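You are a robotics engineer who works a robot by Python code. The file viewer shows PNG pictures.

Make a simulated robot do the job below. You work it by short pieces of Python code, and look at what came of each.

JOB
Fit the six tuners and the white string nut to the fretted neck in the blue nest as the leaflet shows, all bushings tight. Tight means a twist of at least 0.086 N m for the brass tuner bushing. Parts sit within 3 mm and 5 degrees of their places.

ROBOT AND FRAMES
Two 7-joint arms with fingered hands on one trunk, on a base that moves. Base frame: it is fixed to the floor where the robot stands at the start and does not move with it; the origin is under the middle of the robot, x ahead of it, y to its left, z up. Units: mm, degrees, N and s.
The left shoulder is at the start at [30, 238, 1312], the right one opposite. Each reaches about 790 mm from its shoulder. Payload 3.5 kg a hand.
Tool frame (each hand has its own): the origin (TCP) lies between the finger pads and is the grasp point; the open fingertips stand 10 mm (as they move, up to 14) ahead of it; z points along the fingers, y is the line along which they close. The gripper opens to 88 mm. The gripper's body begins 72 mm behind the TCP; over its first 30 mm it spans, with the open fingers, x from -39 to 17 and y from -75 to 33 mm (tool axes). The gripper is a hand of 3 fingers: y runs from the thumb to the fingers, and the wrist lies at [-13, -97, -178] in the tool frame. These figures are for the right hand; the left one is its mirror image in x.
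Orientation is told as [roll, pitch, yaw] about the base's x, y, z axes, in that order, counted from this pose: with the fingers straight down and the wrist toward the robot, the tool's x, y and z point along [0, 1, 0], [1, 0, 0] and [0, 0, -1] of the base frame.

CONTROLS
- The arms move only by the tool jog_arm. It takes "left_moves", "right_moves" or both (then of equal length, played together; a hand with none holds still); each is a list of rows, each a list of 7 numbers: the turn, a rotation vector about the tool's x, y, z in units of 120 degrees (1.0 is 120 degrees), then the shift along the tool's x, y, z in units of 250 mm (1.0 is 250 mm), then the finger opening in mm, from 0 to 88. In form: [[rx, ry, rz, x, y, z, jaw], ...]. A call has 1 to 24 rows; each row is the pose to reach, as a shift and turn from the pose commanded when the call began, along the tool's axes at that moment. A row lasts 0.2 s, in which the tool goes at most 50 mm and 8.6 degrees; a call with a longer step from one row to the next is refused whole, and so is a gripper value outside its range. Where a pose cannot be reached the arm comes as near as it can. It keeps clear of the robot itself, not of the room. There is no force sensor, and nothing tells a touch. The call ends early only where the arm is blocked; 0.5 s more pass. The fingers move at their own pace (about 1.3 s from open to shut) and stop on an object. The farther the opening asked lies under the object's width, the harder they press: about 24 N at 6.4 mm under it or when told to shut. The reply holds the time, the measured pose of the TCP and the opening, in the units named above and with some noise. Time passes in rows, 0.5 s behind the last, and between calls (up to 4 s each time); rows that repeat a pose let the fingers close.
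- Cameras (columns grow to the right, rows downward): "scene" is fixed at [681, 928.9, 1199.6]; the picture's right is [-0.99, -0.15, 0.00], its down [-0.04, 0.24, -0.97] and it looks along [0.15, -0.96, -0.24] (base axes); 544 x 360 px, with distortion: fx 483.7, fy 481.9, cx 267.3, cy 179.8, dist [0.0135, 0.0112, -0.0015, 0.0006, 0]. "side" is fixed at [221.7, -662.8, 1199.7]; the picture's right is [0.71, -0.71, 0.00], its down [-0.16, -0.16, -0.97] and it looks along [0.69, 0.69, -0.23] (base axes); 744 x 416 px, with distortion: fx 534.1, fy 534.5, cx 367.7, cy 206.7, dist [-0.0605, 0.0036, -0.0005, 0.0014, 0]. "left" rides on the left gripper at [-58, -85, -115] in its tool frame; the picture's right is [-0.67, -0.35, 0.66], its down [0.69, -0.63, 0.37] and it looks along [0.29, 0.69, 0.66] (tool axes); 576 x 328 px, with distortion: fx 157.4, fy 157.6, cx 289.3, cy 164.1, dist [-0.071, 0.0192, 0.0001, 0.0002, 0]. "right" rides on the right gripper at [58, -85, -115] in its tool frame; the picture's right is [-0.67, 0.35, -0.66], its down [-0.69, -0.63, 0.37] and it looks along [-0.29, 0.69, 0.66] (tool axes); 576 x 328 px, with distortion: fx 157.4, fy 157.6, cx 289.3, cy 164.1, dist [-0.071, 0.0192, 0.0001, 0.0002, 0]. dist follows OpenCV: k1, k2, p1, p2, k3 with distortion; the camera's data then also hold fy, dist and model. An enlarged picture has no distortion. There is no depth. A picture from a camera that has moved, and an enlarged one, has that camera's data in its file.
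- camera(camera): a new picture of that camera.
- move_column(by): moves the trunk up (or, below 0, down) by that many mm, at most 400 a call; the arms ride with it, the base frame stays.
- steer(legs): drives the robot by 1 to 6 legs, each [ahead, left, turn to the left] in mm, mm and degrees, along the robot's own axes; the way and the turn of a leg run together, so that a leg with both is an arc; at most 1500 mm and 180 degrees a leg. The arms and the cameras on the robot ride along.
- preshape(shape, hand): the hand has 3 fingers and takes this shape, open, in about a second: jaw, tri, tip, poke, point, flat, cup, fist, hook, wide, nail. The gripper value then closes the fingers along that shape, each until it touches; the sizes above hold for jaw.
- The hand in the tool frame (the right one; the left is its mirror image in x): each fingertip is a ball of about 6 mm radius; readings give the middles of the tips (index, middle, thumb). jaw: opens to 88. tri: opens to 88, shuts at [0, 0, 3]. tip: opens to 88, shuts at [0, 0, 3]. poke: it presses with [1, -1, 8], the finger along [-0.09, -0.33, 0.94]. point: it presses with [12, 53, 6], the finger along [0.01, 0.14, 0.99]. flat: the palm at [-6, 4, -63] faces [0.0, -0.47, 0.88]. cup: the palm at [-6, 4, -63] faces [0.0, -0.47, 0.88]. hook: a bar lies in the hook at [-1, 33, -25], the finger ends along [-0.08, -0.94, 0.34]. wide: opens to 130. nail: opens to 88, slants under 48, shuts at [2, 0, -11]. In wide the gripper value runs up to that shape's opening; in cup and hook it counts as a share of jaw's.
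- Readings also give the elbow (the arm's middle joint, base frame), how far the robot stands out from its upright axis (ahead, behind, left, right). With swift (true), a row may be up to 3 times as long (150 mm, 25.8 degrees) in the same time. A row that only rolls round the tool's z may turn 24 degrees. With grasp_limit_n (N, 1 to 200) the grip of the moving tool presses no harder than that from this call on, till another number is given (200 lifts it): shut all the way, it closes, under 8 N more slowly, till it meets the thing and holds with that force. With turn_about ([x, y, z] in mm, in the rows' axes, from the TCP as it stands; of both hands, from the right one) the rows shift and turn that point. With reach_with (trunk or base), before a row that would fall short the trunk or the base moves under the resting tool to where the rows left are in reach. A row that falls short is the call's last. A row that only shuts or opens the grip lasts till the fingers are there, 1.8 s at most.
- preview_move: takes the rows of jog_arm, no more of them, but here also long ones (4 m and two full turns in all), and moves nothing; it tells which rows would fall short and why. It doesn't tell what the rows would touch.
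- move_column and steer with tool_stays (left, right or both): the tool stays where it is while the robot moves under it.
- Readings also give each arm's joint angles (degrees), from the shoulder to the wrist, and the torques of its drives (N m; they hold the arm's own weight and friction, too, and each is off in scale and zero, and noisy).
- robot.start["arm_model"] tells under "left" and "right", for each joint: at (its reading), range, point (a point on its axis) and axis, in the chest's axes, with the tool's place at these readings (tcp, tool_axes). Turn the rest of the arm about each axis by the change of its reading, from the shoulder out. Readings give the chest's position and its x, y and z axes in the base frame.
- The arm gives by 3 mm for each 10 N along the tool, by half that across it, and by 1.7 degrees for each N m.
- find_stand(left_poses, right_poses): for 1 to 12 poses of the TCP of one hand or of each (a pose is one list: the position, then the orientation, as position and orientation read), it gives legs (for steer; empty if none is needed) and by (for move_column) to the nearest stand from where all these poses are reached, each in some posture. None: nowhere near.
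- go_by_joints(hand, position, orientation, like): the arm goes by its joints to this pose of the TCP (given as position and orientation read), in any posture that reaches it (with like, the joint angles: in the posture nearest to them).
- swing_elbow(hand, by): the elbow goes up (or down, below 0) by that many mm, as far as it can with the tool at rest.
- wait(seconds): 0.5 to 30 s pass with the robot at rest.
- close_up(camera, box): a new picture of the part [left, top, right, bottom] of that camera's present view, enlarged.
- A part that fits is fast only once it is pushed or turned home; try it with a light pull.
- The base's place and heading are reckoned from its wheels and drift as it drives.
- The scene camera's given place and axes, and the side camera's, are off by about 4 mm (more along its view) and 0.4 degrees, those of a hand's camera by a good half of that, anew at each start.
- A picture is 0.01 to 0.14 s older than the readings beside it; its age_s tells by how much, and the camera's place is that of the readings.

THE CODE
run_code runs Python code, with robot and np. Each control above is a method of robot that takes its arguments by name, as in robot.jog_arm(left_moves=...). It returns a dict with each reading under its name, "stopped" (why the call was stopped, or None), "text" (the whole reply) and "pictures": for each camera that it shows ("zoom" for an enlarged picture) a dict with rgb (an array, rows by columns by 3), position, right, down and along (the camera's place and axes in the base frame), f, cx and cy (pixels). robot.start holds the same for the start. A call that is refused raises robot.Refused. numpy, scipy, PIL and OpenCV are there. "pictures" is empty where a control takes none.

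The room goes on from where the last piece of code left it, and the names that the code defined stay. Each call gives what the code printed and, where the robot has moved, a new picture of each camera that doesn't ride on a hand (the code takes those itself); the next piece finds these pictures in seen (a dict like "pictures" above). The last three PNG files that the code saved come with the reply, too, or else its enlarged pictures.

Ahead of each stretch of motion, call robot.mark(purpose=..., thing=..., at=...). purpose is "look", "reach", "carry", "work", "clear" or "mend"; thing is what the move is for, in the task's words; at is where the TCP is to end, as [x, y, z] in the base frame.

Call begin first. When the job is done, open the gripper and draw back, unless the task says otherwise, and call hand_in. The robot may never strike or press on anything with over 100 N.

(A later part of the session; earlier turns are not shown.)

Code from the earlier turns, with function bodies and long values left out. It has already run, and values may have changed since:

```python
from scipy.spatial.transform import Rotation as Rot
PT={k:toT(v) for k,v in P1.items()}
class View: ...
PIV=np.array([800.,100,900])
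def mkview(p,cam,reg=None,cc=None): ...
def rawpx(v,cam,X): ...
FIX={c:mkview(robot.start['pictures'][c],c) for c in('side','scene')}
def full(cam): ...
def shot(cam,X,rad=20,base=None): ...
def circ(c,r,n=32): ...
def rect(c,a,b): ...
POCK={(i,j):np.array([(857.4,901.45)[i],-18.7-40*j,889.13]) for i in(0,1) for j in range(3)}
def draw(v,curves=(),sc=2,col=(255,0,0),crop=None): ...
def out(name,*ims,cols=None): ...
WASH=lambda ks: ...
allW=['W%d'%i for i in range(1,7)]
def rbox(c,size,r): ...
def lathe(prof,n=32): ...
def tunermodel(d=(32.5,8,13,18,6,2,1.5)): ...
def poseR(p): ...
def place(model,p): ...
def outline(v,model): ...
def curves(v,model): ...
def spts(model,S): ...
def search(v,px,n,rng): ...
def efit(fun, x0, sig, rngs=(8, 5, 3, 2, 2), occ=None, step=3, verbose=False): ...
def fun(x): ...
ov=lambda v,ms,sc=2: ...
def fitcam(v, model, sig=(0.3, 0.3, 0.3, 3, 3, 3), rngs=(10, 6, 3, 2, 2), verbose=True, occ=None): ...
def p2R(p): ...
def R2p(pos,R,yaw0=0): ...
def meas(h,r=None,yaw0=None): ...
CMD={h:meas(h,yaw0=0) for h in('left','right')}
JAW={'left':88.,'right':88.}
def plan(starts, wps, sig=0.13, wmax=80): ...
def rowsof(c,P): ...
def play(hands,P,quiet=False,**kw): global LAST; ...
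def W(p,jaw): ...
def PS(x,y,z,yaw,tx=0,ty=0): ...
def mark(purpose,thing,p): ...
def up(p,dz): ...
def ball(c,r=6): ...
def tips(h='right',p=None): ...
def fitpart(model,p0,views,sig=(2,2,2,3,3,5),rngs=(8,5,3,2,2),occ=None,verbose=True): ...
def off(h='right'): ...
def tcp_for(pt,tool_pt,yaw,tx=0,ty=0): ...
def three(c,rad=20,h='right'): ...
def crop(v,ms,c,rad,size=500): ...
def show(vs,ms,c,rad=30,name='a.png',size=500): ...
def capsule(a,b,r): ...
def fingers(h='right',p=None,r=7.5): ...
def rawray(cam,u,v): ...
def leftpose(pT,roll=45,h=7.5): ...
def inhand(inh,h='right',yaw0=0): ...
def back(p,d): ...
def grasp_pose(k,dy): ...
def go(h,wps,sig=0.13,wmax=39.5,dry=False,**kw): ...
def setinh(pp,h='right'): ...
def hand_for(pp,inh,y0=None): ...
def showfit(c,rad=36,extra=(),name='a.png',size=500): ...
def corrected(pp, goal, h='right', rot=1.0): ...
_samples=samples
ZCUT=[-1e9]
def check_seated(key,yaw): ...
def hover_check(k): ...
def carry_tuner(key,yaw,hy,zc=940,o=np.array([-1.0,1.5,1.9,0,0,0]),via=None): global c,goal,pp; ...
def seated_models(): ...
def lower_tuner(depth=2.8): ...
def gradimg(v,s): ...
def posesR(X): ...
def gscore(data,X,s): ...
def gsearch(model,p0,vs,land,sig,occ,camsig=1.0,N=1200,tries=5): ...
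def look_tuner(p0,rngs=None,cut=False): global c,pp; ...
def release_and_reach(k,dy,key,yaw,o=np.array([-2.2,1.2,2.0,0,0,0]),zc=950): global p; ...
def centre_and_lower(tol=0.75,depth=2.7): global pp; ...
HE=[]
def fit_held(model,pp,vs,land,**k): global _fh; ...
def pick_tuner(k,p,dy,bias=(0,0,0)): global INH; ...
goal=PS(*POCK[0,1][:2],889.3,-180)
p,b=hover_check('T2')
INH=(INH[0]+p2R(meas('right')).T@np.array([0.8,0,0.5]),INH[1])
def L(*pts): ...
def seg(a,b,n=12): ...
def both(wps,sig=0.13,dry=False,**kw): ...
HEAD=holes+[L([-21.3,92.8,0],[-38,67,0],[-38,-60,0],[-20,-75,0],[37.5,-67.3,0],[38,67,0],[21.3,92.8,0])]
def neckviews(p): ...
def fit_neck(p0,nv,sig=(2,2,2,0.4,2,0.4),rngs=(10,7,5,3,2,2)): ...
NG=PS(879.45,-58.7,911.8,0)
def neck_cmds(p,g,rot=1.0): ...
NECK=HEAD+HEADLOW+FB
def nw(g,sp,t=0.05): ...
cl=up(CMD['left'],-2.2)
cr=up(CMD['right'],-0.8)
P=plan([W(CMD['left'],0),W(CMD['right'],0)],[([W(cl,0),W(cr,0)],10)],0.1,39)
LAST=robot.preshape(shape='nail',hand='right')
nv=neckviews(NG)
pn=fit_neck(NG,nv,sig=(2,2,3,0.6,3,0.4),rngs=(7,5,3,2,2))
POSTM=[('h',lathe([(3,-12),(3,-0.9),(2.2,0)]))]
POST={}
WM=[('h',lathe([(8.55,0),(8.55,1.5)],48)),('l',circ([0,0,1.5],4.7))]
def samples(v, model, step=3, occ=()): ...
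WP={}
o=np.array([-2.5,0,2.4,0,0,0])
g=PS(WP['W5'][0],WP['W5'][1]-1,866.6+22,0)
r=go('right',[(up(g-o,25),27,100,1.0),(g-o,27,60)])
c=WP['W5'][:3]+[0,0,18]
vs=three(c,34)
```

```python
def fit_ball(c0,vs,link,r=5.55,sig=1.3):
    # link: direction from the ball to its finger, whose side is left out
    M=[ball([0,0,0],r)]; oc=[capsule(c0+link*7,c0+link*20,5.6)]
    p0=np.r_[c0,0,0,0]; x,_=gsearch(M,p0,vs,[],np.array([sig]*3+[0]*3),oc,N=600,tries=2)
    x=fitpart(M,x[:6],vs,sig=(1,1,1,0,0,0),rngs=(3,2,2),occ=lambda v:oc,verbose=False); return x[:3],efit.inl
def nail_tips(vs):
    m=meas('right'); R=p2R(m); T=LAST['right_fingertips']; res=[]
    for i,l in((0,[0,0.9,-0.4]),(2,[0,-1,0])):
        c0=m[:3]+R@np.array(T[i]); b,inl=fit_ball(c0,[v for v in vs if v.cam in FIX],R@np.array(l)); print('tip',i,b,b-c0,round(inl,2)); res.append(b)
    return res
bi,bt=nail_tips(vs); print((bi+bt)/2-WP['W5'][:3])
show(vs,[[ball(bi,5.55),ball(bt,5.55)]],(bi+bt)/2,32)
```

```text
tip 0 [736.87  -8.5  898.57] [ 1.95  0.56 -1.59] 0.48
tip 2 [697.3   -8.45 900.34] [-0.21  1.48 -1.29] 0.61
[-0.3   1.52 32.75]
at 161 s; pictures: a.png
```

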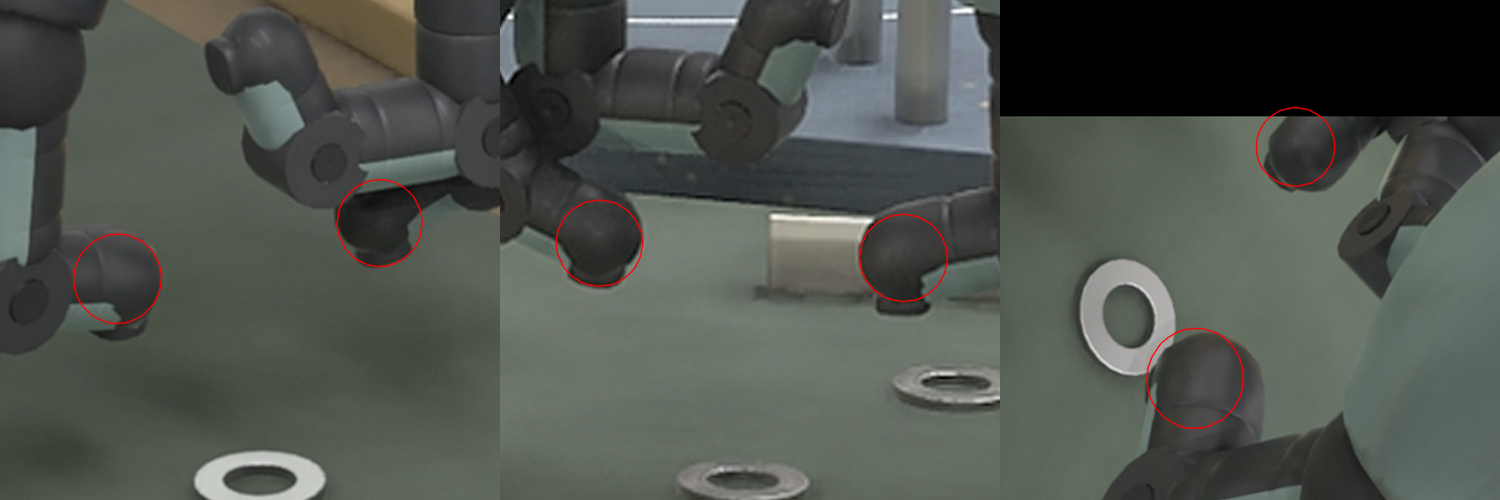

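```python
c1=CMD['right']+[0.3,-1.3,-27.0,0,0,0]
mark('reach','washer',[718,-11,862])
P=plan([W(CMD['right'],27)],[([W(up(c1,5),27)],50),([W(c1,27)],20)],0.12,39)
r=play(['right'],P); print(r['right_fingertips'])
c=WP['W5'][:3]+[0,0,6]; vs0=three(c,30)
r=play(['right'],np.array([W(c1,0)]),grasp_limit_n=5); print(r['right_fingertips'])
vs=three(c,30)
out('a.png',*[crop(v,[],c,32,480) for v in vs0+vs],cols=3)
```

```text
t 162.8 right cmd [720.19 -12.3  859.2    0.     0.     0.  ] meas-cmd [-0.65  0.07  2.4  -0.   -0.3  -0.2 ] open 27.3 elbow [ 389. -187. 1092.] q [-13.  47. -28. 123.  23. -66.  66.]
[[0.7, 20.4, -11.0], [-6.4, -2.7, -38.9], [0.6, -19.6, -11.1]]
t 163.7 right cmd [720.19 -12.3  859.2    0.     0.     0.  ] meas-cmd [-0.55  0.09  2.7  -0.   -0.3  -0.2 ] open 12.6 elbow [ 389. -187. 1092.] q [-13.  47. -28. 123.  23. -66.  66.]
[[2.4, 10.0, -10.0], [-6.4, -2.7, -38.9], [2.2, -14.3, -10.9]]
at 164 s; pictures: scene, side, a.png
```

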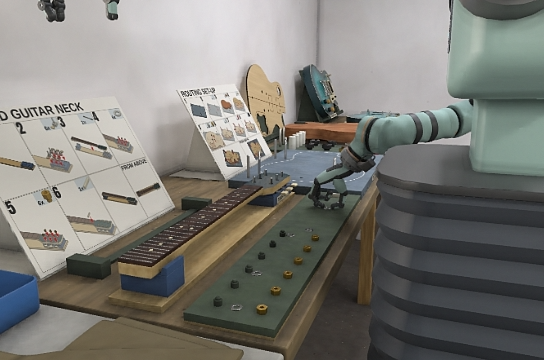

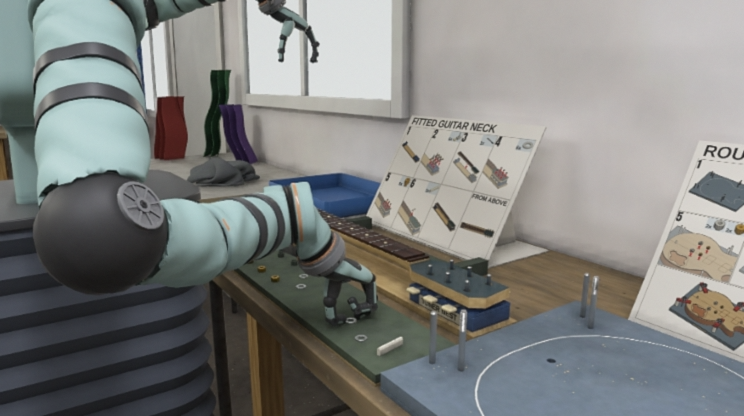

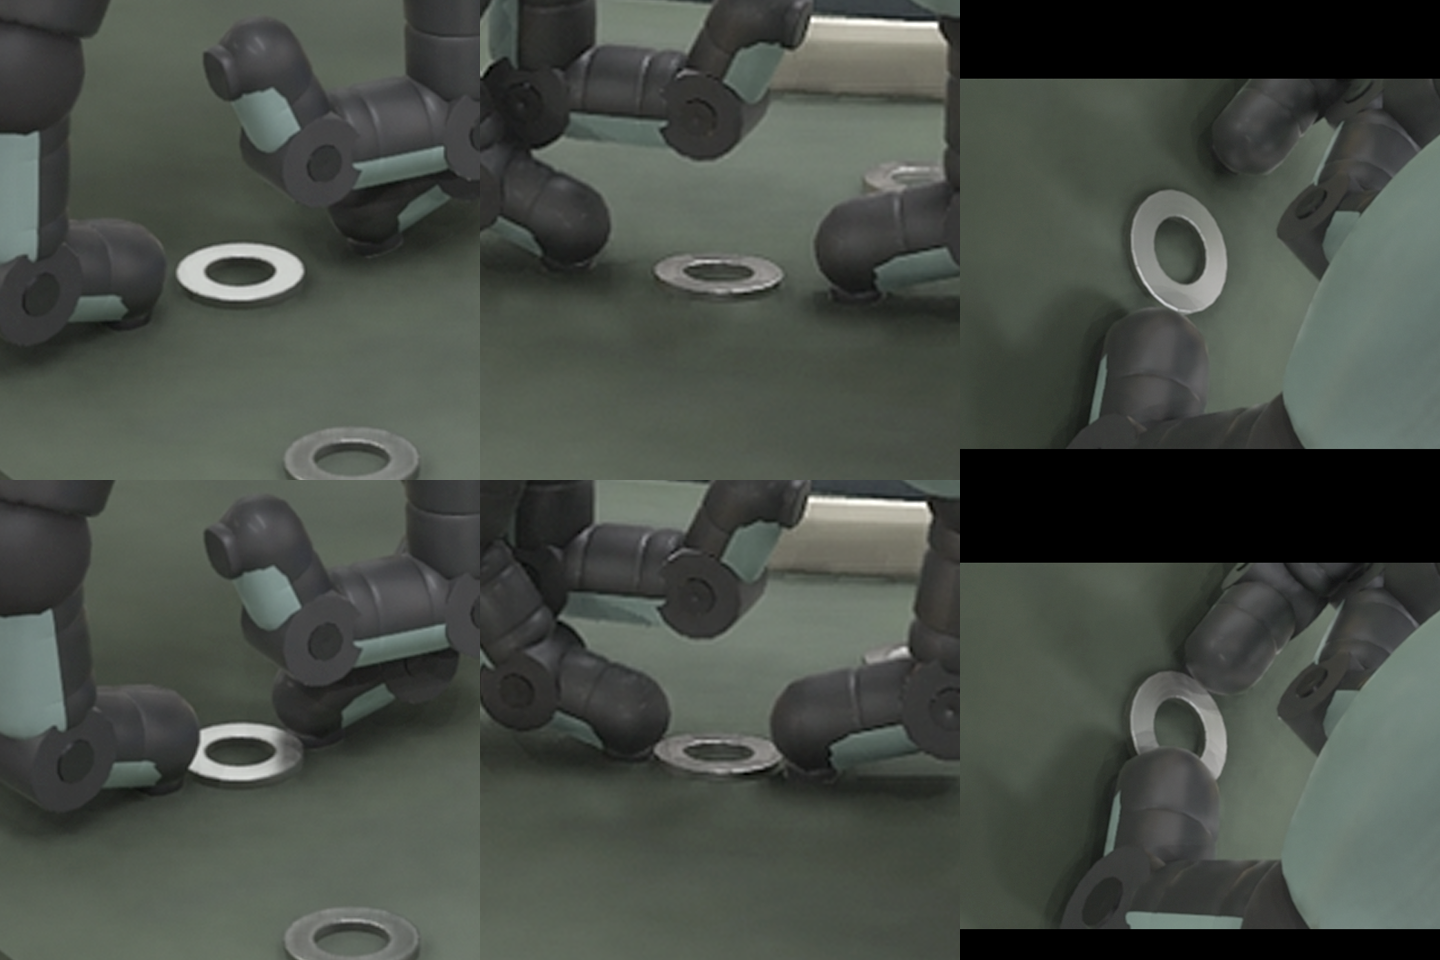

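```python
mark('carry','washer',[718,-11,890])
c1=CMD['right'].copy()
r=play(['right'],np.array([W(up(c1,d),0) for d in(3,10,18,26)])); print(r['right_fingertips'])
def nfingers(h='right'):
    m=meas(h); R=p2R(m); T=np.array(LAST[h+'_fingertips']); f=lambda t:m[:3]+R@t
    return [capsule(f(T[0]),f(T[0]+[0,15,-7]),6.8),capsule(f(T[0]+[0,15,-7]),f(T[0]+[0,26,-26]),8),capsule(f(T[2]),f(T[2]+[0,-18,-1]),6.8),capsule(f(T[2]+[0,-18,-1]),f(T[2]+[0,-16,-34]),8.5),capsule(f(T[1]+[0,5,14]),f(T[1]+[0,28,12]),7.5)]
_fingers=fingers
def fingers(h='right',p=None,r=7.5): return nfingers(h) if LAST[h+'_shape']=='nail' else _fingers(h,p,r)
p0=up(WP['W5'],25); c=p0[:3]+[0,0,4]; vs=three(c,26)
pw=fit_held(WM,p0,vs,[],sig=(2,2,2,5,5,0)); showfit(c,26)
```

```text
t 164.8 right cmd [720.19 -12.3  885.2    0.     0.     0.  ] meas-cmd [-2.58  1.63  3.   -0.   -0.2  -0.2 ] open 8.8 elbow [ 393. -198. 1101.] q [-13.  50. -26. 128.  27. -71.  68.]
[[3.2, 8.6, -10.4], [-6.9, -3.1, -46.5], [1.8, -15.0, -11.0]]
fit [714.74  -9.26 892.2   -1.1    0.41  -0.  ] sd [0.21 0.22 0.1  0.63 0.85 0.  ] cam [ 0.56 -0.21 -0.41] inl 0.80 [84.3 83.7 83.1 78.6 78. ]
at 165 s; pictures: scene, side, a.png
```

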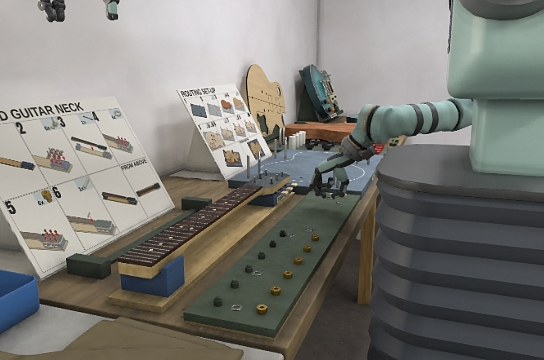

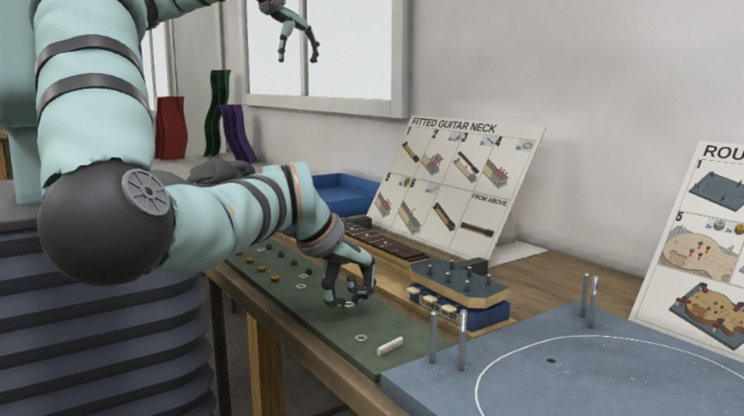

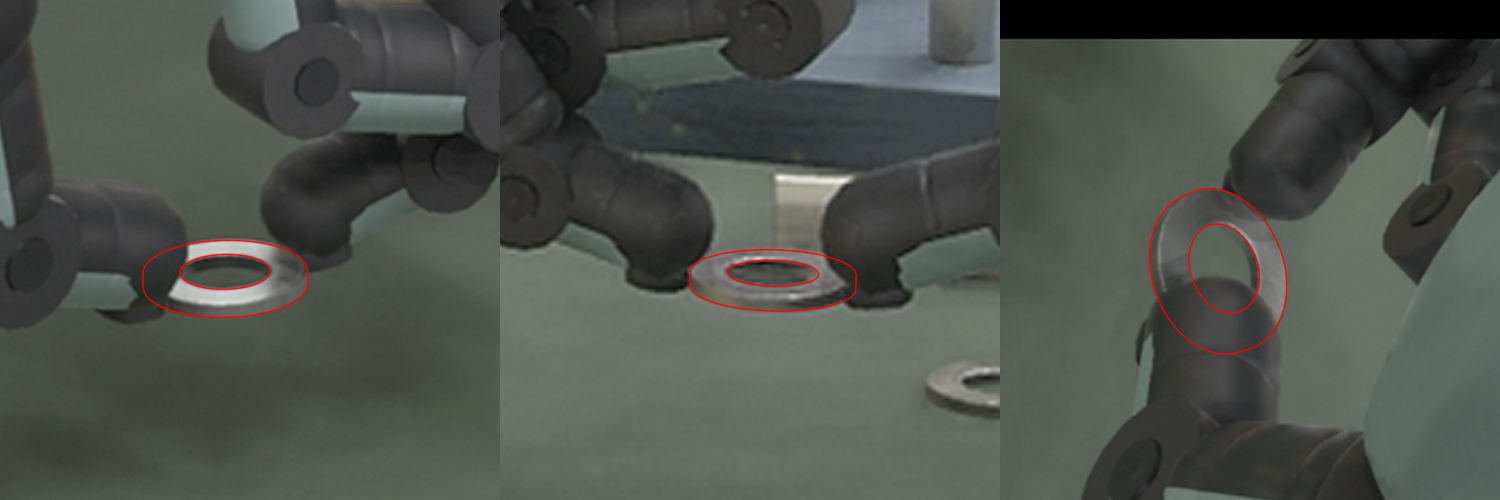

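```python
def post_models(): return [q for k in POST for q in place(POSTM,POST[k])]
def land_posts(): return [('h',m) for k,m in post_models()]
def look_washer(p0,sig=(2,2,1.5,4,4,0)):
    global pw,c
    c=p0[:3]+[0,0,-2]; vs=three(c,26); ZCUT[0]=-1e9
    pw=fit_held(WM,p0,vs,[],sig=sig,other=post_models() if p0[2]<925 else ()); print('err',pw[:5]-goal[:5],LAST['right_opening'])
    showfit(c,24,extra=[place(POSTM,POST[KEY])],size=420); return pw
def carry_washer(key,hy,pw,o=np.array([-1.0,0.3,2.6,0,0,0])):
    global goal,KEY,INH
    KEY=key; pw=pw.copy(); pw[5]=CMD['right'][5]; INH=setinh(pw)
    goal=PS(*POST[key][:2],911.8,hy); hg=hand_for(goal,INH,hy); hg[3:5]=np.clip(hg[3:5],-3,3); mark('carry','washer',hg)
    c0=CMD['right']; b=up(hg-o,34); a=c0*0.85+b*0.15; a[2]=max(c0[2],b[2]-18); m=c0*0.45+b*0.55; m[2]=b[2]+6
    r=go('right',[(a,0,110),(m,0,160),(b,0,130),(up(hg-o,18.5),0,40)],sig=0.16)
    return look_washer(inhand(INH,yaw0=hy))
pw=carry_washer((1,2),-25,pw)
```

```text
t 167.7 right cmd [ 904.59 -101.53  923.69    0.74   -1.02  -25.2 ] meas-cmd [-3.28  0.05  1.41  0.05 -0.13  0.01] open 8.8 elbow [ 533. -166. 1089.] q [ 15.  42. -18.  98.  41. -84.  76.]
fit [899.98 -98.27 931.31  -2.49  -0.14 -24.99] sd [0.5  0.38 0.17 0.76 0.95 0.  ] cam [-0.17 -0.93  0.05] inl 0.81 [95.4 94.1 93.9 93.7 91.8]
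err [-1.55  0.54 19.51 -2.49 -0.14] 8.8
at 168 s; pictures: scene, side, a.png
```

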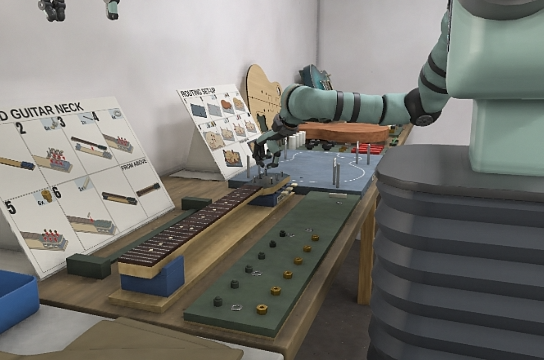

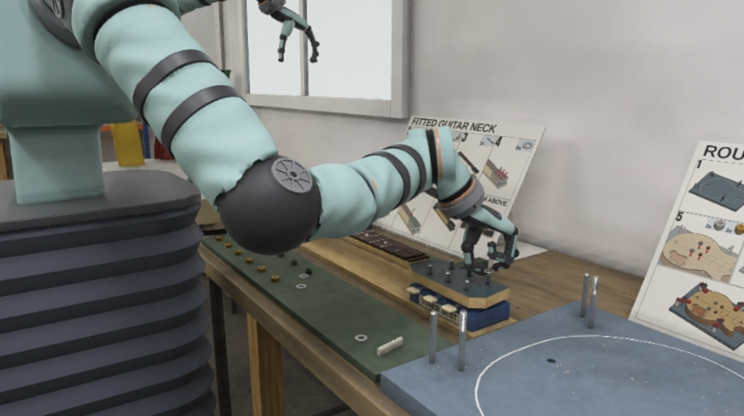

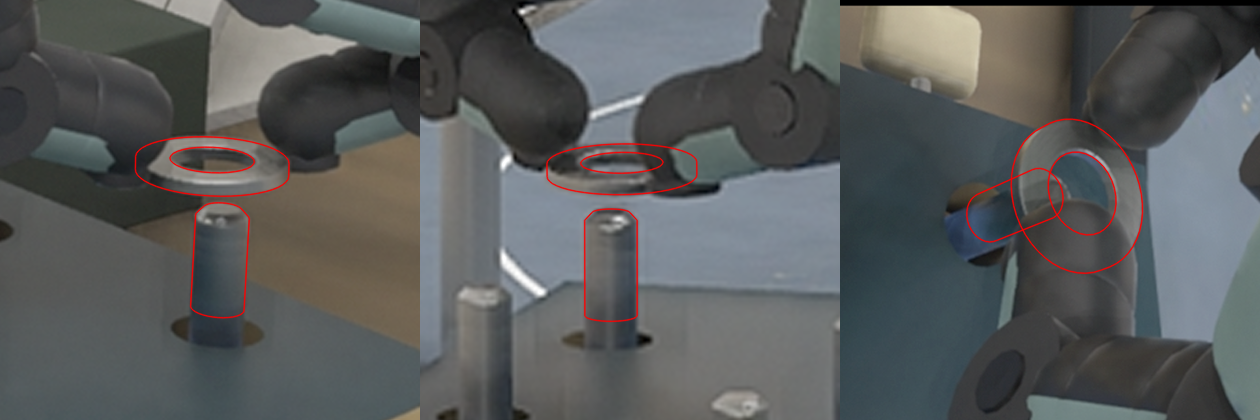

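```python
def lower_washer(h=1.6):
    c1=CMD['right'].copy(); c1[:2]+=goal[:2]-pw[:2]; dz=goal[2]+h-pw[2]
    go('right',[(up(c1,-1.0),0,12,0.3),(up(c1,dz),0,25)])
    return look_washer(up(goal,h),sig=(1.3,1.3,1.2,3,3,0))
pw=lower_washer()
```

```text
t 169.3 right cmd [ 906.15 -102.07  905.79    0.74   -1.02  -25.2 ] meas-cmd [-3.04 -0.28  2.71  0.05 -0.13  0.01] open 8.8 elbow [ 533. -165. 1091.] q [ 15.  42. -20.  95.  39. -80.  76.]
fit [900.37 -99.12 914.15  -2.75  -0.08 -25.  ] sd [0.5  0.43 0.21 1.01 1.34 0.  ] cam [0.55 0.05 0.19] inl 0.83 [68.  68.  67.8 67.5 67.2]
err [-1.16 -0.32  2.35 -2.75 -0.08] 8.8
at 169 s; pictures: scene, side, a.png
```

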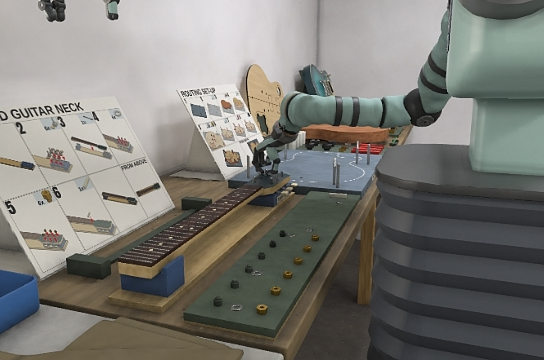

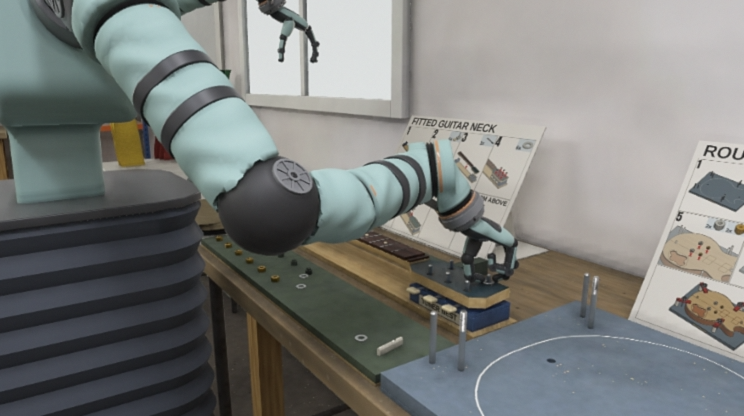

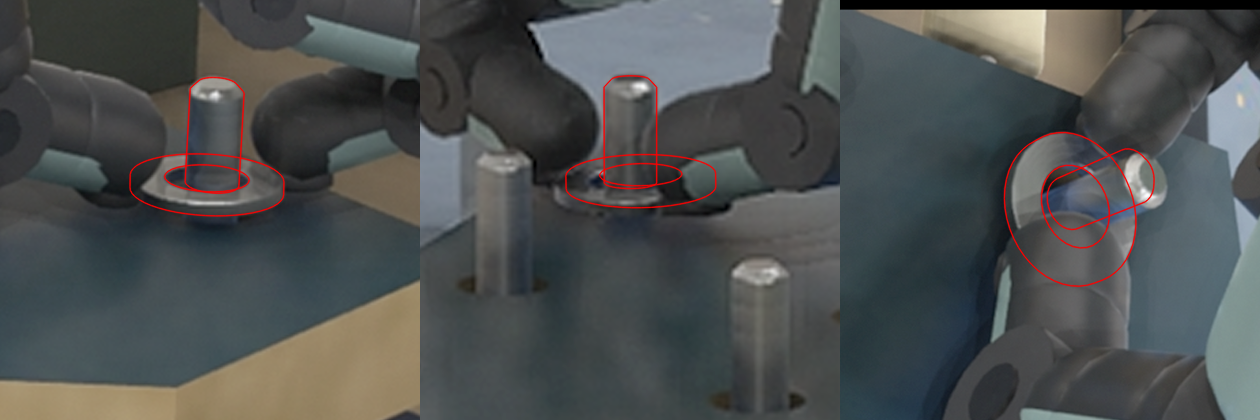

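```python
POSTM=[('h',lathe([(3,-10),(3,-0.9),(2.2,0)]))]
NECKP=pn.copy()
def land_head(): return place(POSTM,POST[KEY])+[m for m in place(HEAD[6:],NECKP)]
vs=[v for v,m in fit_held.f]
pw=fit_held(WM,up(goal,1.8),vs,land_head(),sig=(1.3,1.3,1,2,2,0),other=[q for k in POST if k!=KEY for q in place(POSTM,POST[k])]); print(pw-goal); showfit(c,18)
```

```text
fit [901.87 -98.14 913.5   -3.13  -0.41 -25.  ] sd [0.13 0.16 0.11 0.81 1.06 0.  ] cam [-0.74 -1.25  0.43] inl 0.66 [113.8 113.6 113.2 113.2 113. ]
[ 0.34  0.66  1.7  -3.13 -0.41 -0.  ]
at 169 s; pictures: a.png
```

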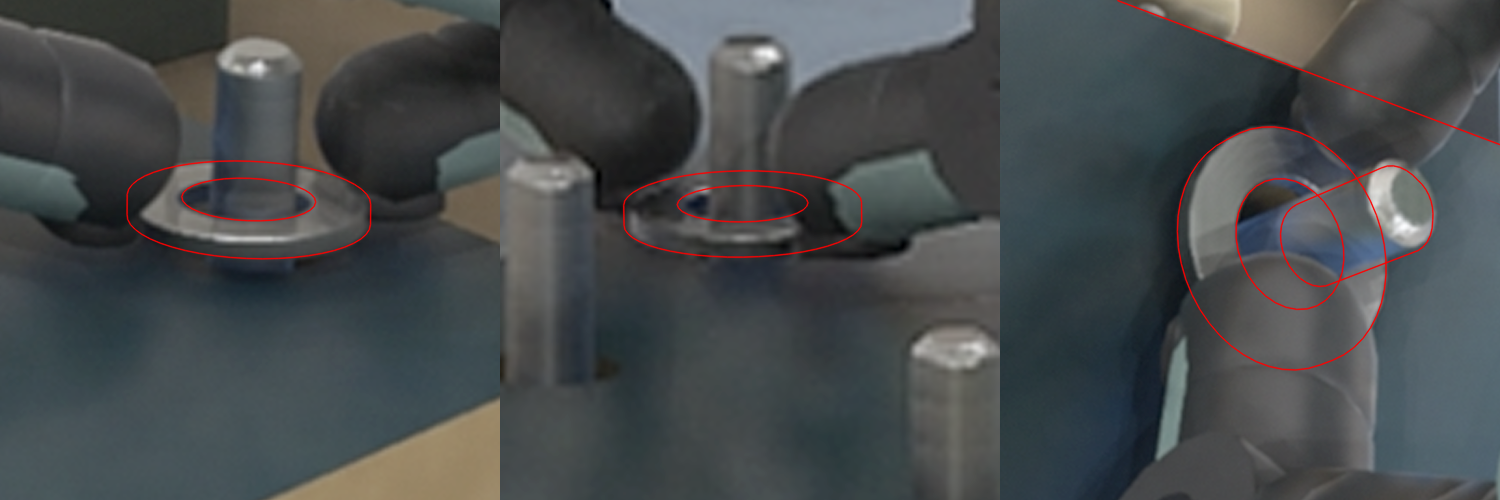

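```python
def look_washer(p0,sig=(2,2,1.5,3,3,0)):
    global pw,c
    c=p0[:3]+[0,0,0]; vs=three(c,26); ZCUT[0]=-1e9
    pw=fit_held(WM,p0,vs,land_head(),sig=sig,other=[q for k in POST if k!=KEY for q in place(POSTM,POST[k])]); print('err',pw[:5]-goal[:5],LAST['right_opening'])
    showfit(c,20,size=400); return pw
WDONE={}
def check_washer(key):
    g=PS(*POST[key][:2],911.8,0); v=[shot('side',g[:3],15),shot('scene',g[:3],15)]; ZCUT[0]=-1e9
    oc=[('h',lathe([(3,-12.5),(3,0)])+POST[k][:3]) for k in POST]
    x,_=gsearch(WM,g,v,[],np.array([1,1,0.2,0,0,0]),oc,N=600,tries=2)
    p=fitpart(WM,x[:6],v,sig=(1,1,0.1,0,0,0),rngs=(3,2,2),occ=lambda v:oc,verbose=False); print('washer on',key,p[:3]-g[:3],'inl %.2f'%efit.inl); WDONE[key]=p
    return [crop(a,[place(WM,p)],g[:3]+[0,0,4],18,360) for a in v]
NAILMID=np.array([1.8,-1.2,-4.3])   # washer's underside middle in the tool frame
def set_washer_and_reach(k,yaw,o=np.array([-2.0,0.3,2.4,0,0,0]),trim=True):
    global p
    c1=CMD['right'].copy()
    if trim: c1[:2]+=0.8*(goal[:2]-pw[:2])
    c1[2]+=goal[2]+0.2-pw[2]
    P=plan([W(CMD['right'],0)],[([W(c1,0)],8,0.2)],0.1,39)
    play(['right'],np.vstack([P,W(c1,0),W(c1,22)]),quiet=True)
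    mark('clear','washer',up(meas('right'),30))
    if k is None: return
    g=tcp_for(np.r_[PT[k][:2],866.6],NAILMID,yaw); mark('reach','washer',g)
    a=up(c1,27); b=up(g-o,45); m=a*0.55+b*0.45; m[2]=a[2]+3; a[5]+=np.clip(yaw-a[5],-8,8)
    go('right',[(up(c1,16),23,60),(a,24,100),(m,27,170),(b,27,170),(up(g-o,9),27,80)],sig=0.15)
    ims=check_washer(KEY); ims+=hover_washer(k); out('a.png',*ims,cols=5)
def hover_washer(k):
    global p
    p0=PS(*PT[k][:2],866.7,0); c=p0[:3]+[0,0,6]; vs=three(c,28); ZCUT[0]=-1e9
    p=fit_held(WM,p0,vs,[],sig=(0.8,0.8,0.05,0,0,0)); print('moved',p[:3]-p0[:3],LAST['right_fingertips'])
    hover_washer.vs=vs
    return [crop(v,[m,tips()],c,34,360) for v,m in fit_held.f]
set_washer_and_reach('W6',-15)
```

```text
t 174.1 right cmd [703.1  -65.27 868.9    0.     0.   -15.  ] meas-cmd [-2.28  1.02  2.2   0.14 -0.25 -0.1 ] open 25.9 elbow [ 357. -190. 1108.] q [-20.  49. -21. 125.  22. -71.  78.]
washer on (1, 2) [ 0.14 -0.18 -0.01] inl 0.97
fit [700.38 -62.91 866.7   -0.    -0.    -0.  ] sd [0.11 0.13 0.04 0.   0.   0.  ] cam [-0.42 -0.58 -1.08] inl 0.87 [162.8 162.8 162.8 162.5 162.4]
moved [-0.04  0.01  0.  ] [[1.4, 18.3, -10.5], [-7.2, -2.9, -40.4], [2.4, -19.6, -11.2]]
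at 174 s; pictures: scene, side, a.png
```

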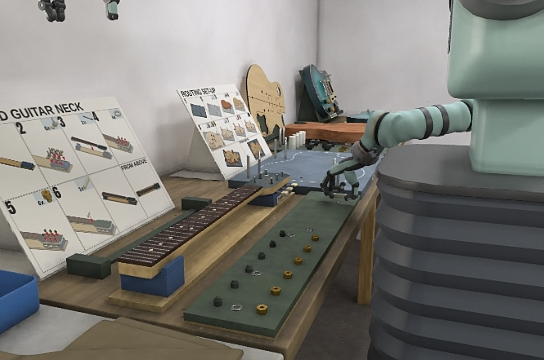

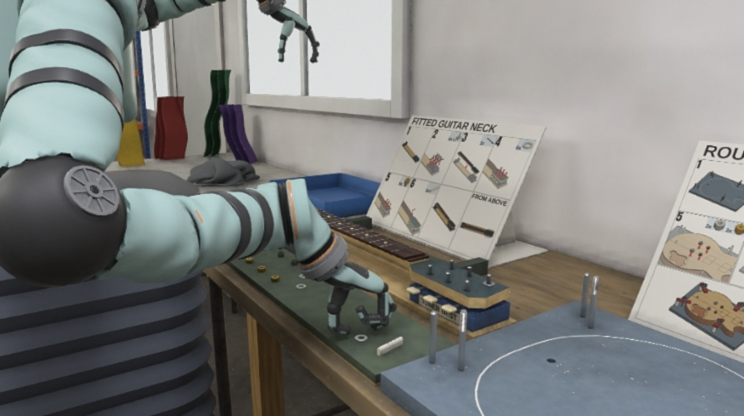

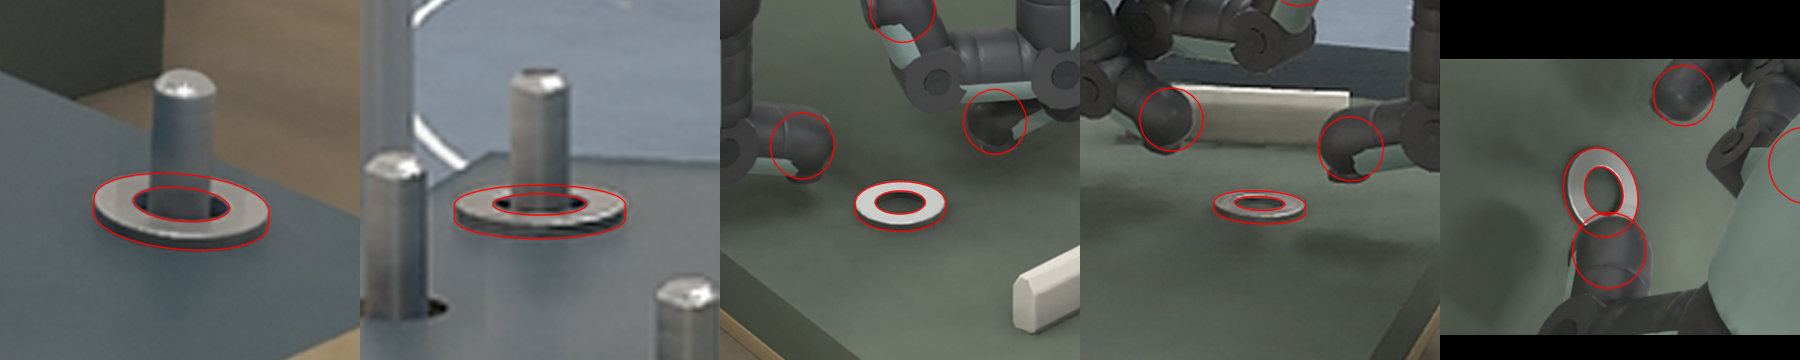

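```python
def camtrue(h):
    R=Rot.from_rotvec(np.radians(h['cam'][3:])).as_matrix(); return h['c']+R.T@(h['o']-h['c']-h['cam'][:3]),R.T@h['R']
# use the point 150 mm along the view toward the TCP, which is what the picture fixes best
ref=None;A=[];b=[];rows=[]
for h in HE:
    if h['inl']<0.6: continue
    o_,R_=camtrue(h); Rm=p2R(h['m'])
    if ref is None: ref=h['R'].T@(h['m'][:3]-h['o'])
    q=o_+R_@ref; d=q-h['m'][:3]; w=h['m'][:3]-PIV
    A.append(np.c_[Rm,np.eye(3),[-w[1]/300,w[0]/300,0],[0,0,w[1]/300],[0,0,w[0]/300]]); b.append(d); rows.append((h,q))
A_=np.vstack(A); b_=np.concatenate(b); lam=np.diag([0.2,0.2,0.2,0.2,0.2,5,0.3,0.3,0.3])
xs=np.linalg.solve(A_.T@A_+lam**2,A_.T@b_); print(xs); e=(b_-A_@xs).reshape(-1,3); print(len(e),e.std(0))
for (h,q),ee in list(zip(rows,e))[::2]: print(h['m'][[0,1,2,5]].round(),ee,'true-cmd',q-p2R(h['m'])@xs[:3]-h['cmd'][:3])
```

```text
[ 0.1  -0.63  1.21 -0.32  1.09 -0.    1.02 -0.98 -0.05]
21 [0.55 0.58 1.08]
[737. 430. 880. 110.] [-0.62  0.49  1.68] true-cmd [-2.37  1.46  3.94]
[897. -18. 905.  89.] [ 0.4   0.38 -1.54] true-cmd [-2.08  1.62  2.24]
[681. 113. 902.  90.] [0.54 0.36 0.26] true-cmd [-3.14  1.63  3.04]
[857. -62. 904. -92.] [0.35 0.34 0.17] true-cmd [-1.89  1.08  2.84]
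[859. -61. 899. -92.] [-0.06 -0.1   2.13] true-cmd [-1.7   2.16  3.98]
[737. 289. 898.  -4.] [-0.37  0.68 -0.56] true-cmd [-2.76  1.66  2.46]
[ 861. -100.  905.  -90.] [ 0.25 -0.16  0.65] true-cmd [-1.33  1.28  3.27]
[ 861. -100.  902.  -90.] [ 0.04  0.09 -1.73] true-cmd [-1.74  1.2   3.92]
[718. -11. 888.  -0.] [-0.21 -1.02 -1.23] true-cmd [-2.74  1.42  2.15]
[ 903. -102.  909.  -25.] [-1.22 -0.93  0.15] true-cmd [-3.89  0.22  3.51]
[701. -64. 871. -15.] [-0.58  0.3   0.34] true-cmd [-2.63  2.07  3.1 ]
at 174 s; pictures: none, as the robot has not moved
```

```python
def truepos(usecam=True):
    m=meas('right'); w=m[:3]-PIV; A=np.c_[np.eye(3),[-w[1]/300,w[0]/300,0],[0,0,w[1]/300],[0,0,w[0]/300]]
    e1=m[:3]+A@xs[3:]; e2=CMD['right'][:3]+np.array([-2.3,1.4,3.1])
    if not usecam: return (e1+e2)/2
    h=HE[-1]; o_,R_=camtrue(h); e3=o_+R_@ref-p2R(m)@xs[:3]
    print('true-cmd by reading',e1-CMD['right'][:3],'by camera',e3-CMD['right'][:3])
    wt=np.array([[.27,.27,.35],[.18,.18,.45],[.55,.55,.2]]); return (wt*np.array([e1,e2,e3])).sum(0)
def pick_washer(p,zc=858.9):
    global pw
    t=truepos(); g=tcp_for(p[:3],[1.7,-1.2,0],CMD['right'][5]); c1=CMD['right'].copy(); c1[:2]+=g[:2]-t[:2]
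    c1[2]=zc-0.6*((t[2]-CMD['right'][2])-3.1); print('shift',c1-CMD['right'])
    mark('reach','washer',[g[0],g[1],862])
    P=plan([W(CMD['right'],27)],[([W(up(c1,4),27)],25),([W(c1,27)],20)],0.1,39)
    r=play(['right'],np.vstack([P,W(c1,27),W(c1,0)]),grasp_limit_n=5,quiet=True); print(r['right_opening'],r['right_fingertips'],off())
    mark('carry','washer',[g[0],g[1],888])
    r=play(['right'],np.array([W(up(c1,d),0) for d in(3,10,18,26)]),quiet=True); print(r['right_opening'],r['right_fingertips'])
    p0=up(p,25); c=p0[:3]+[0,0,4]; vs=three(c,26); ZCUT[0]=-1e9
    pw=fit_held(WM,p0,vs,[],sig=(2,2,1.5,4,4,0)); showfit(c,26,name='b.png',size=330)
    return r['right_opening']>5 and efit.inl>0.55
if pick_washer(p): pw=carry_washer((1,1),-25,pw,o=np.array([-2.2,0.8,2.8,0,0,0]))
```

```text
true-cmd by reading [-2.05  1.78  2.75] by camera [-2.63  2.07  3.1 ]
shift [ 0.4  -1.46 -9.93  0.    0.    0.  ]
10.3 [[3.0, 8.1, -10.6], [-6.7, -2.9, -41.1], [2.1, -14.3, -10.9]] [-3.04  1.19  3.53  0.24 -0.27 -0.2 ]
9.7 [[3.0, 8.1, -10.6], [-7.1, -1.5, -47.8], [2.6, -14.9, -11.4]]
fit [698.53 -62.73 892.08  -0.11   1.01  -0.  ] sd [0.21 0.22 0.11 0.61 0.81 0.  ] cam [ 0.63 -0.55 -0.21] inl 0.75 [101.8 101.7 101.6 101.5 101.5]
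t 180.3 right cmd [906.11 -63.67 923.27   0.03  -1.28 -25.2 ] meas-cmd [-2.66 -1.13  3.83  0.1  -0.1   0.11] open 9.7 elbow [ 539. -149. 1081.] q [ 16.  38. -20. 100.  38. -89.  80.]
fit [903.76 -59.83 932.04  -0.02  -0.21 -24.89] sd [0.15 0.19 0.1  0.76 1.07 0.  ] cam [-1.06 -0.77 -1.08] inl 0.68 [138.7 138.6 138.4 138.4 137.8]
err [ 2.07 -1.56 20.24 -0.02 -0.21] 9.7
at 180 s; pictures: scene, side, b.png, a.png
```

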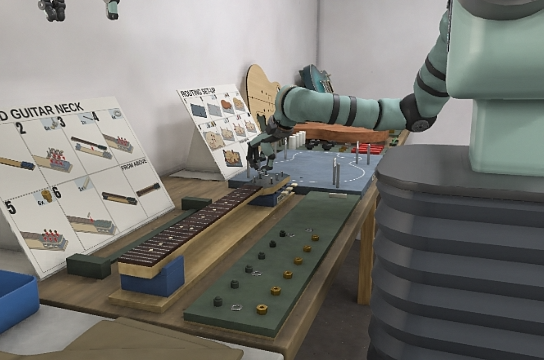

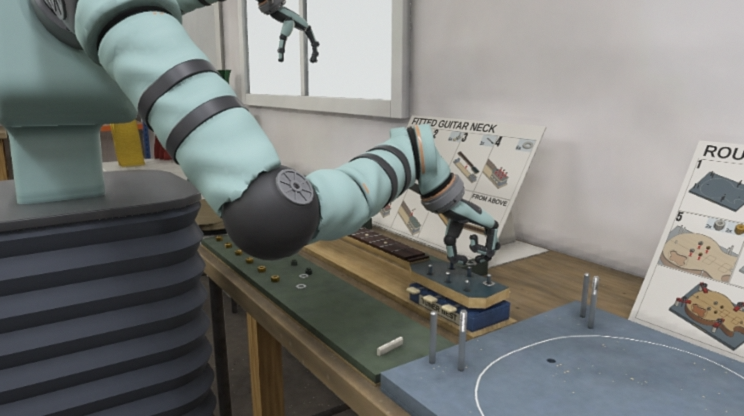

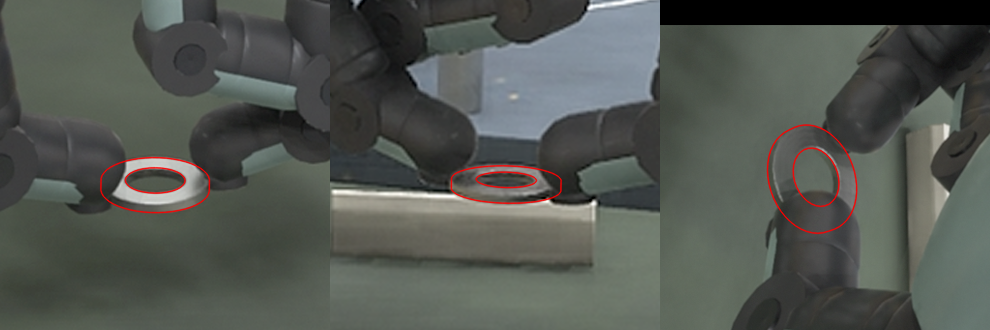

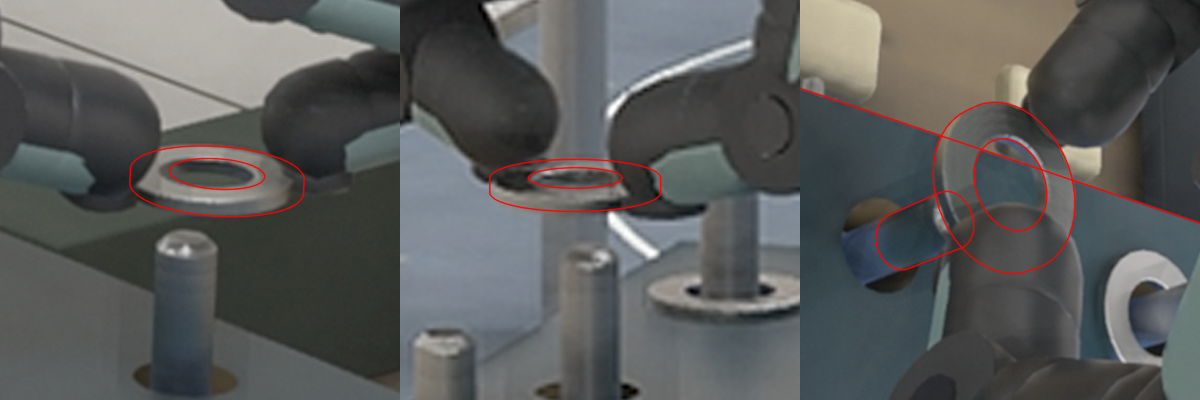

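```python
def lower_washer(h=1.4):
    c1=CMD['right'].copy(); c1[:2]+=goal[:2]-pw[:2]; dz=goal[2]+h-pw[2]
    go('right',[(up(c1,-1.5),0,12,0.3),(up(c1,dz),0,25)],quiet=True)
    return look_washer(up(goal,h),sig=(1.2,1.2,1.0,2.5,2.5,0))
pw=lower_washer()
```

```text
fit [901.36 -58.19 912.02   2.89   1.67 -25.  ] sd [0.16 0.27 0.15 0.85 1.32 0.  ] cam [-0.31 -0.78 -1.25] inl 0.42 [74.1 73.8 73.8 73.7 72.9]
err [-0.33  0.08  0.22  2.89  1.67] 9.7
at 182 s; pictures: scene, side, a.png
```

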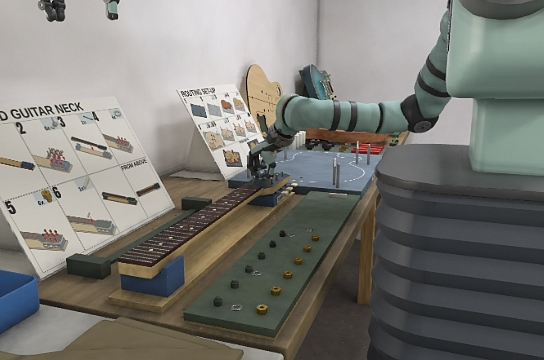

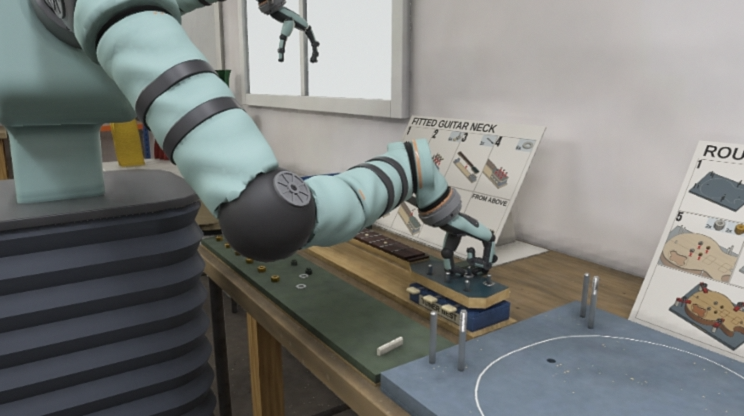

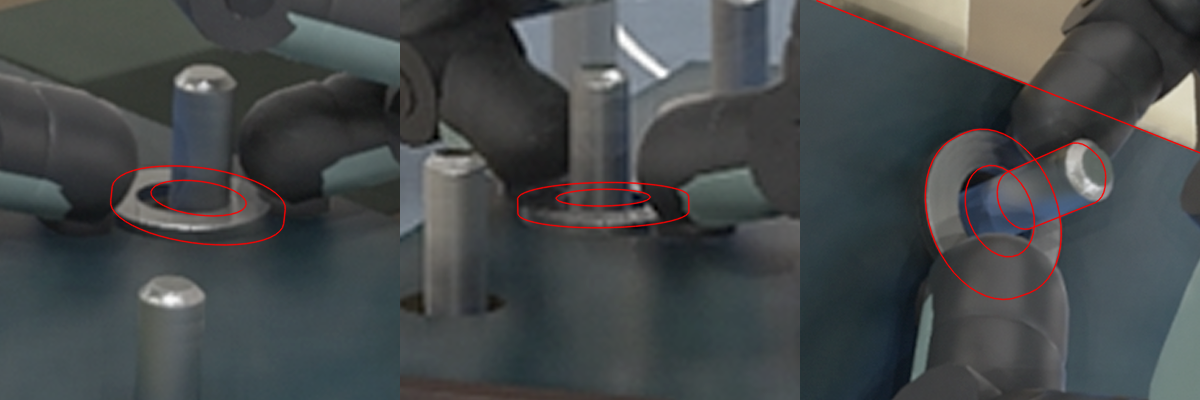

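```python
vs=[v for v,m in fit_held.f]
def others(): return [q for k in POST if k!=KEY for q in place(POSTM,POST[k])]
def fit_washer_on_post(p0,vs,sig=(2,2,1.2,0.7,0.7,0)):
    oc=others()+[('h',lathe([(3,p0[2]+1.5-926.7),(3,0)])+POST[KEY][:3])]
    c=p0[:3].copy(); fo=fingers()+others()
    # the post hides the washer's far rim but is itself a landmark in the hand view
    x=fit_held(WM,p0,vs,land_head(),sig=sig,other=others()); return x
pw=fit_washer_on_post(goal+[-0.8,1,1.2,0,0,0],vs); print(pw-goal); showfit(c,18,size=400)
```

```text
fit [901.09 -57.77 911.96  -0.09  -0.49 -25.  ] sd [0.14 0.24 0.12 0.54 0.62 0.  ] cam [-0.64 -0.3  -0.67] inl 0.45 [74.5 74.1 73.9 73.5 73.3]
[-0.6   0.5   0.16 -0.09 -0.49  0.  ]
at 182 s; pictures: a.png
```

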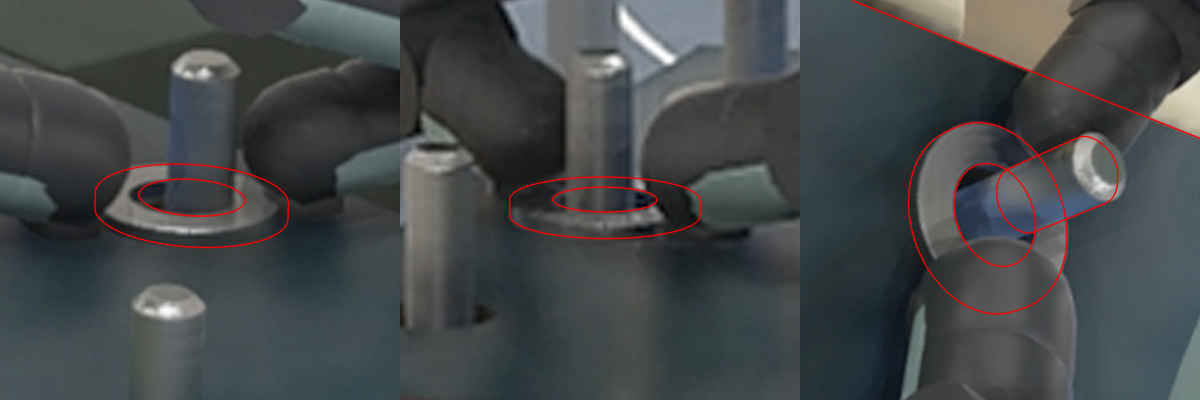

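```python
WM2=[('l',circ([0,0,1.5],8.5,48)),('l',circ([0,0,1.5],4.7))]
def fit_washer_on_post(p0,vs,sig=(1.5,1.5,1.2,0.7,0.7,0)):
    global _samples_occ
    fo=fingers()+others(); post=[('h',lathe([(3,min(-0.5,p0[2]+1.5-926.7)),(3,0)])+POST[KEY][:3])] if p0[2]<925 else []
    c=p0[:3].copy(); land=land_head(); hv=[v for v in vs if v.cam=='right'][0]
    # hand view: place it by the post and the headstock's edge first
    wocc=place([WM[0]],p0)
    x,_=gsearch([(k,m-c) for k,m in land],np.r_[c,0,0,0],[hv],[],np.array([1,1,1,0,0,0]),fo,camsig=0,N=600,tries=2)
    s=efit(lambda x:[(hv,[(k,m+x) for k,m in land])],x[:3]-c,[1,1,1],(3,2,2),occ=lambda v:fo)
    hv2=View(hv.p,hv.R,hv.o-s); hv2.cam='side'; v3=[v for v in vs if v.cam in FIX]+[hv2]
    x,scs=gsearch(WM2,p0,v3,[],np.array(sig,float),fo+post,tries=3)
    x=efit(lambda x:[(v,place(WM2,x)) for v in v3],x[:6],sig,(3,2,2),occ=lambda v:fo+post)
    print('fit',x,'sd',efit.sd[:3],'cam',s,'inl %.2f'%efit.inl); fit_held.f=[(v,place(WM2,x)+place(POSTM,POST[KEY])) for v in v3]
    return x
pw=fit_washer_on_post(goal+[0,0,1.2,0,0,0],vs); print(pw-goal); showfit(c,18,size=400)
```

```text
fit [901.21 -58.02 911.92  -0.73  -0.53 -25.  ] sd [0.12 0.13 0.14] cam [-0.91  0.24 -0.32] inl 0.73
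[-0.48  0.25  0.12 -0.73 -0.53  0.  ]
at 182 s; pictures: a.png
```

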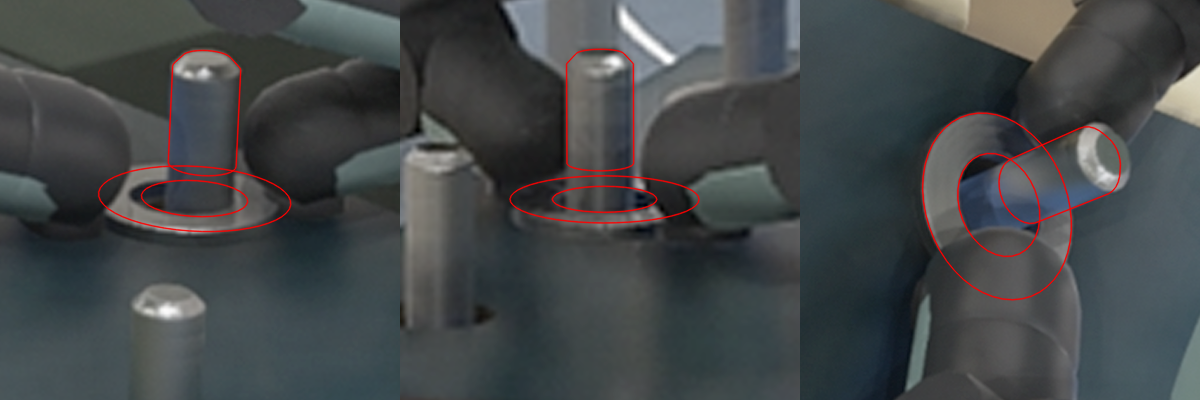

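```python
def fit_washer_on_post(p0,vs,sig=(1.5,1.5,1.2,0.7,0.7,0)):
    fo=fingers()+others(); post=[('h',lathe([(3,min(-0.5,p0[2]+1.5-926.7)),(3,0)])+POST[KEY][:3])] if p0[2]<925 else []
    v3=[v for v in vs if v.cam in FIX]
    x,scs=gsearch(WM2,p0,v3,[],np.array(sig,float),fo+post,tries=3)
    x=efit(lambda x:[(v,place(WM2,x)) for v in v3],x[:6],sig,(2,2,2),occ=lambda v:fo+post,step=1.5)
    print('fit',x,'sd',efit.sd[:3],'inl %.2f'%efit.inl); fit_held.f=[(v,place(WM2,x)+place(POSTM,POST[KEY])) for v in vs]
    return x
pw=fit_washer_on_post(goal+[0,0,1.2,0,0,0],vs); print(pw-goal); showfit(c,14,size=450)
```

```text
fit [900.4  -57.17 911.83   0.01  -0.27 -25.  ] sd [0.44 0.34 0.16] inl 0.95
[-1.29  1.1   0.03  0.01 -0.27  0.  ]
at 182 s; pictures: a.png
```

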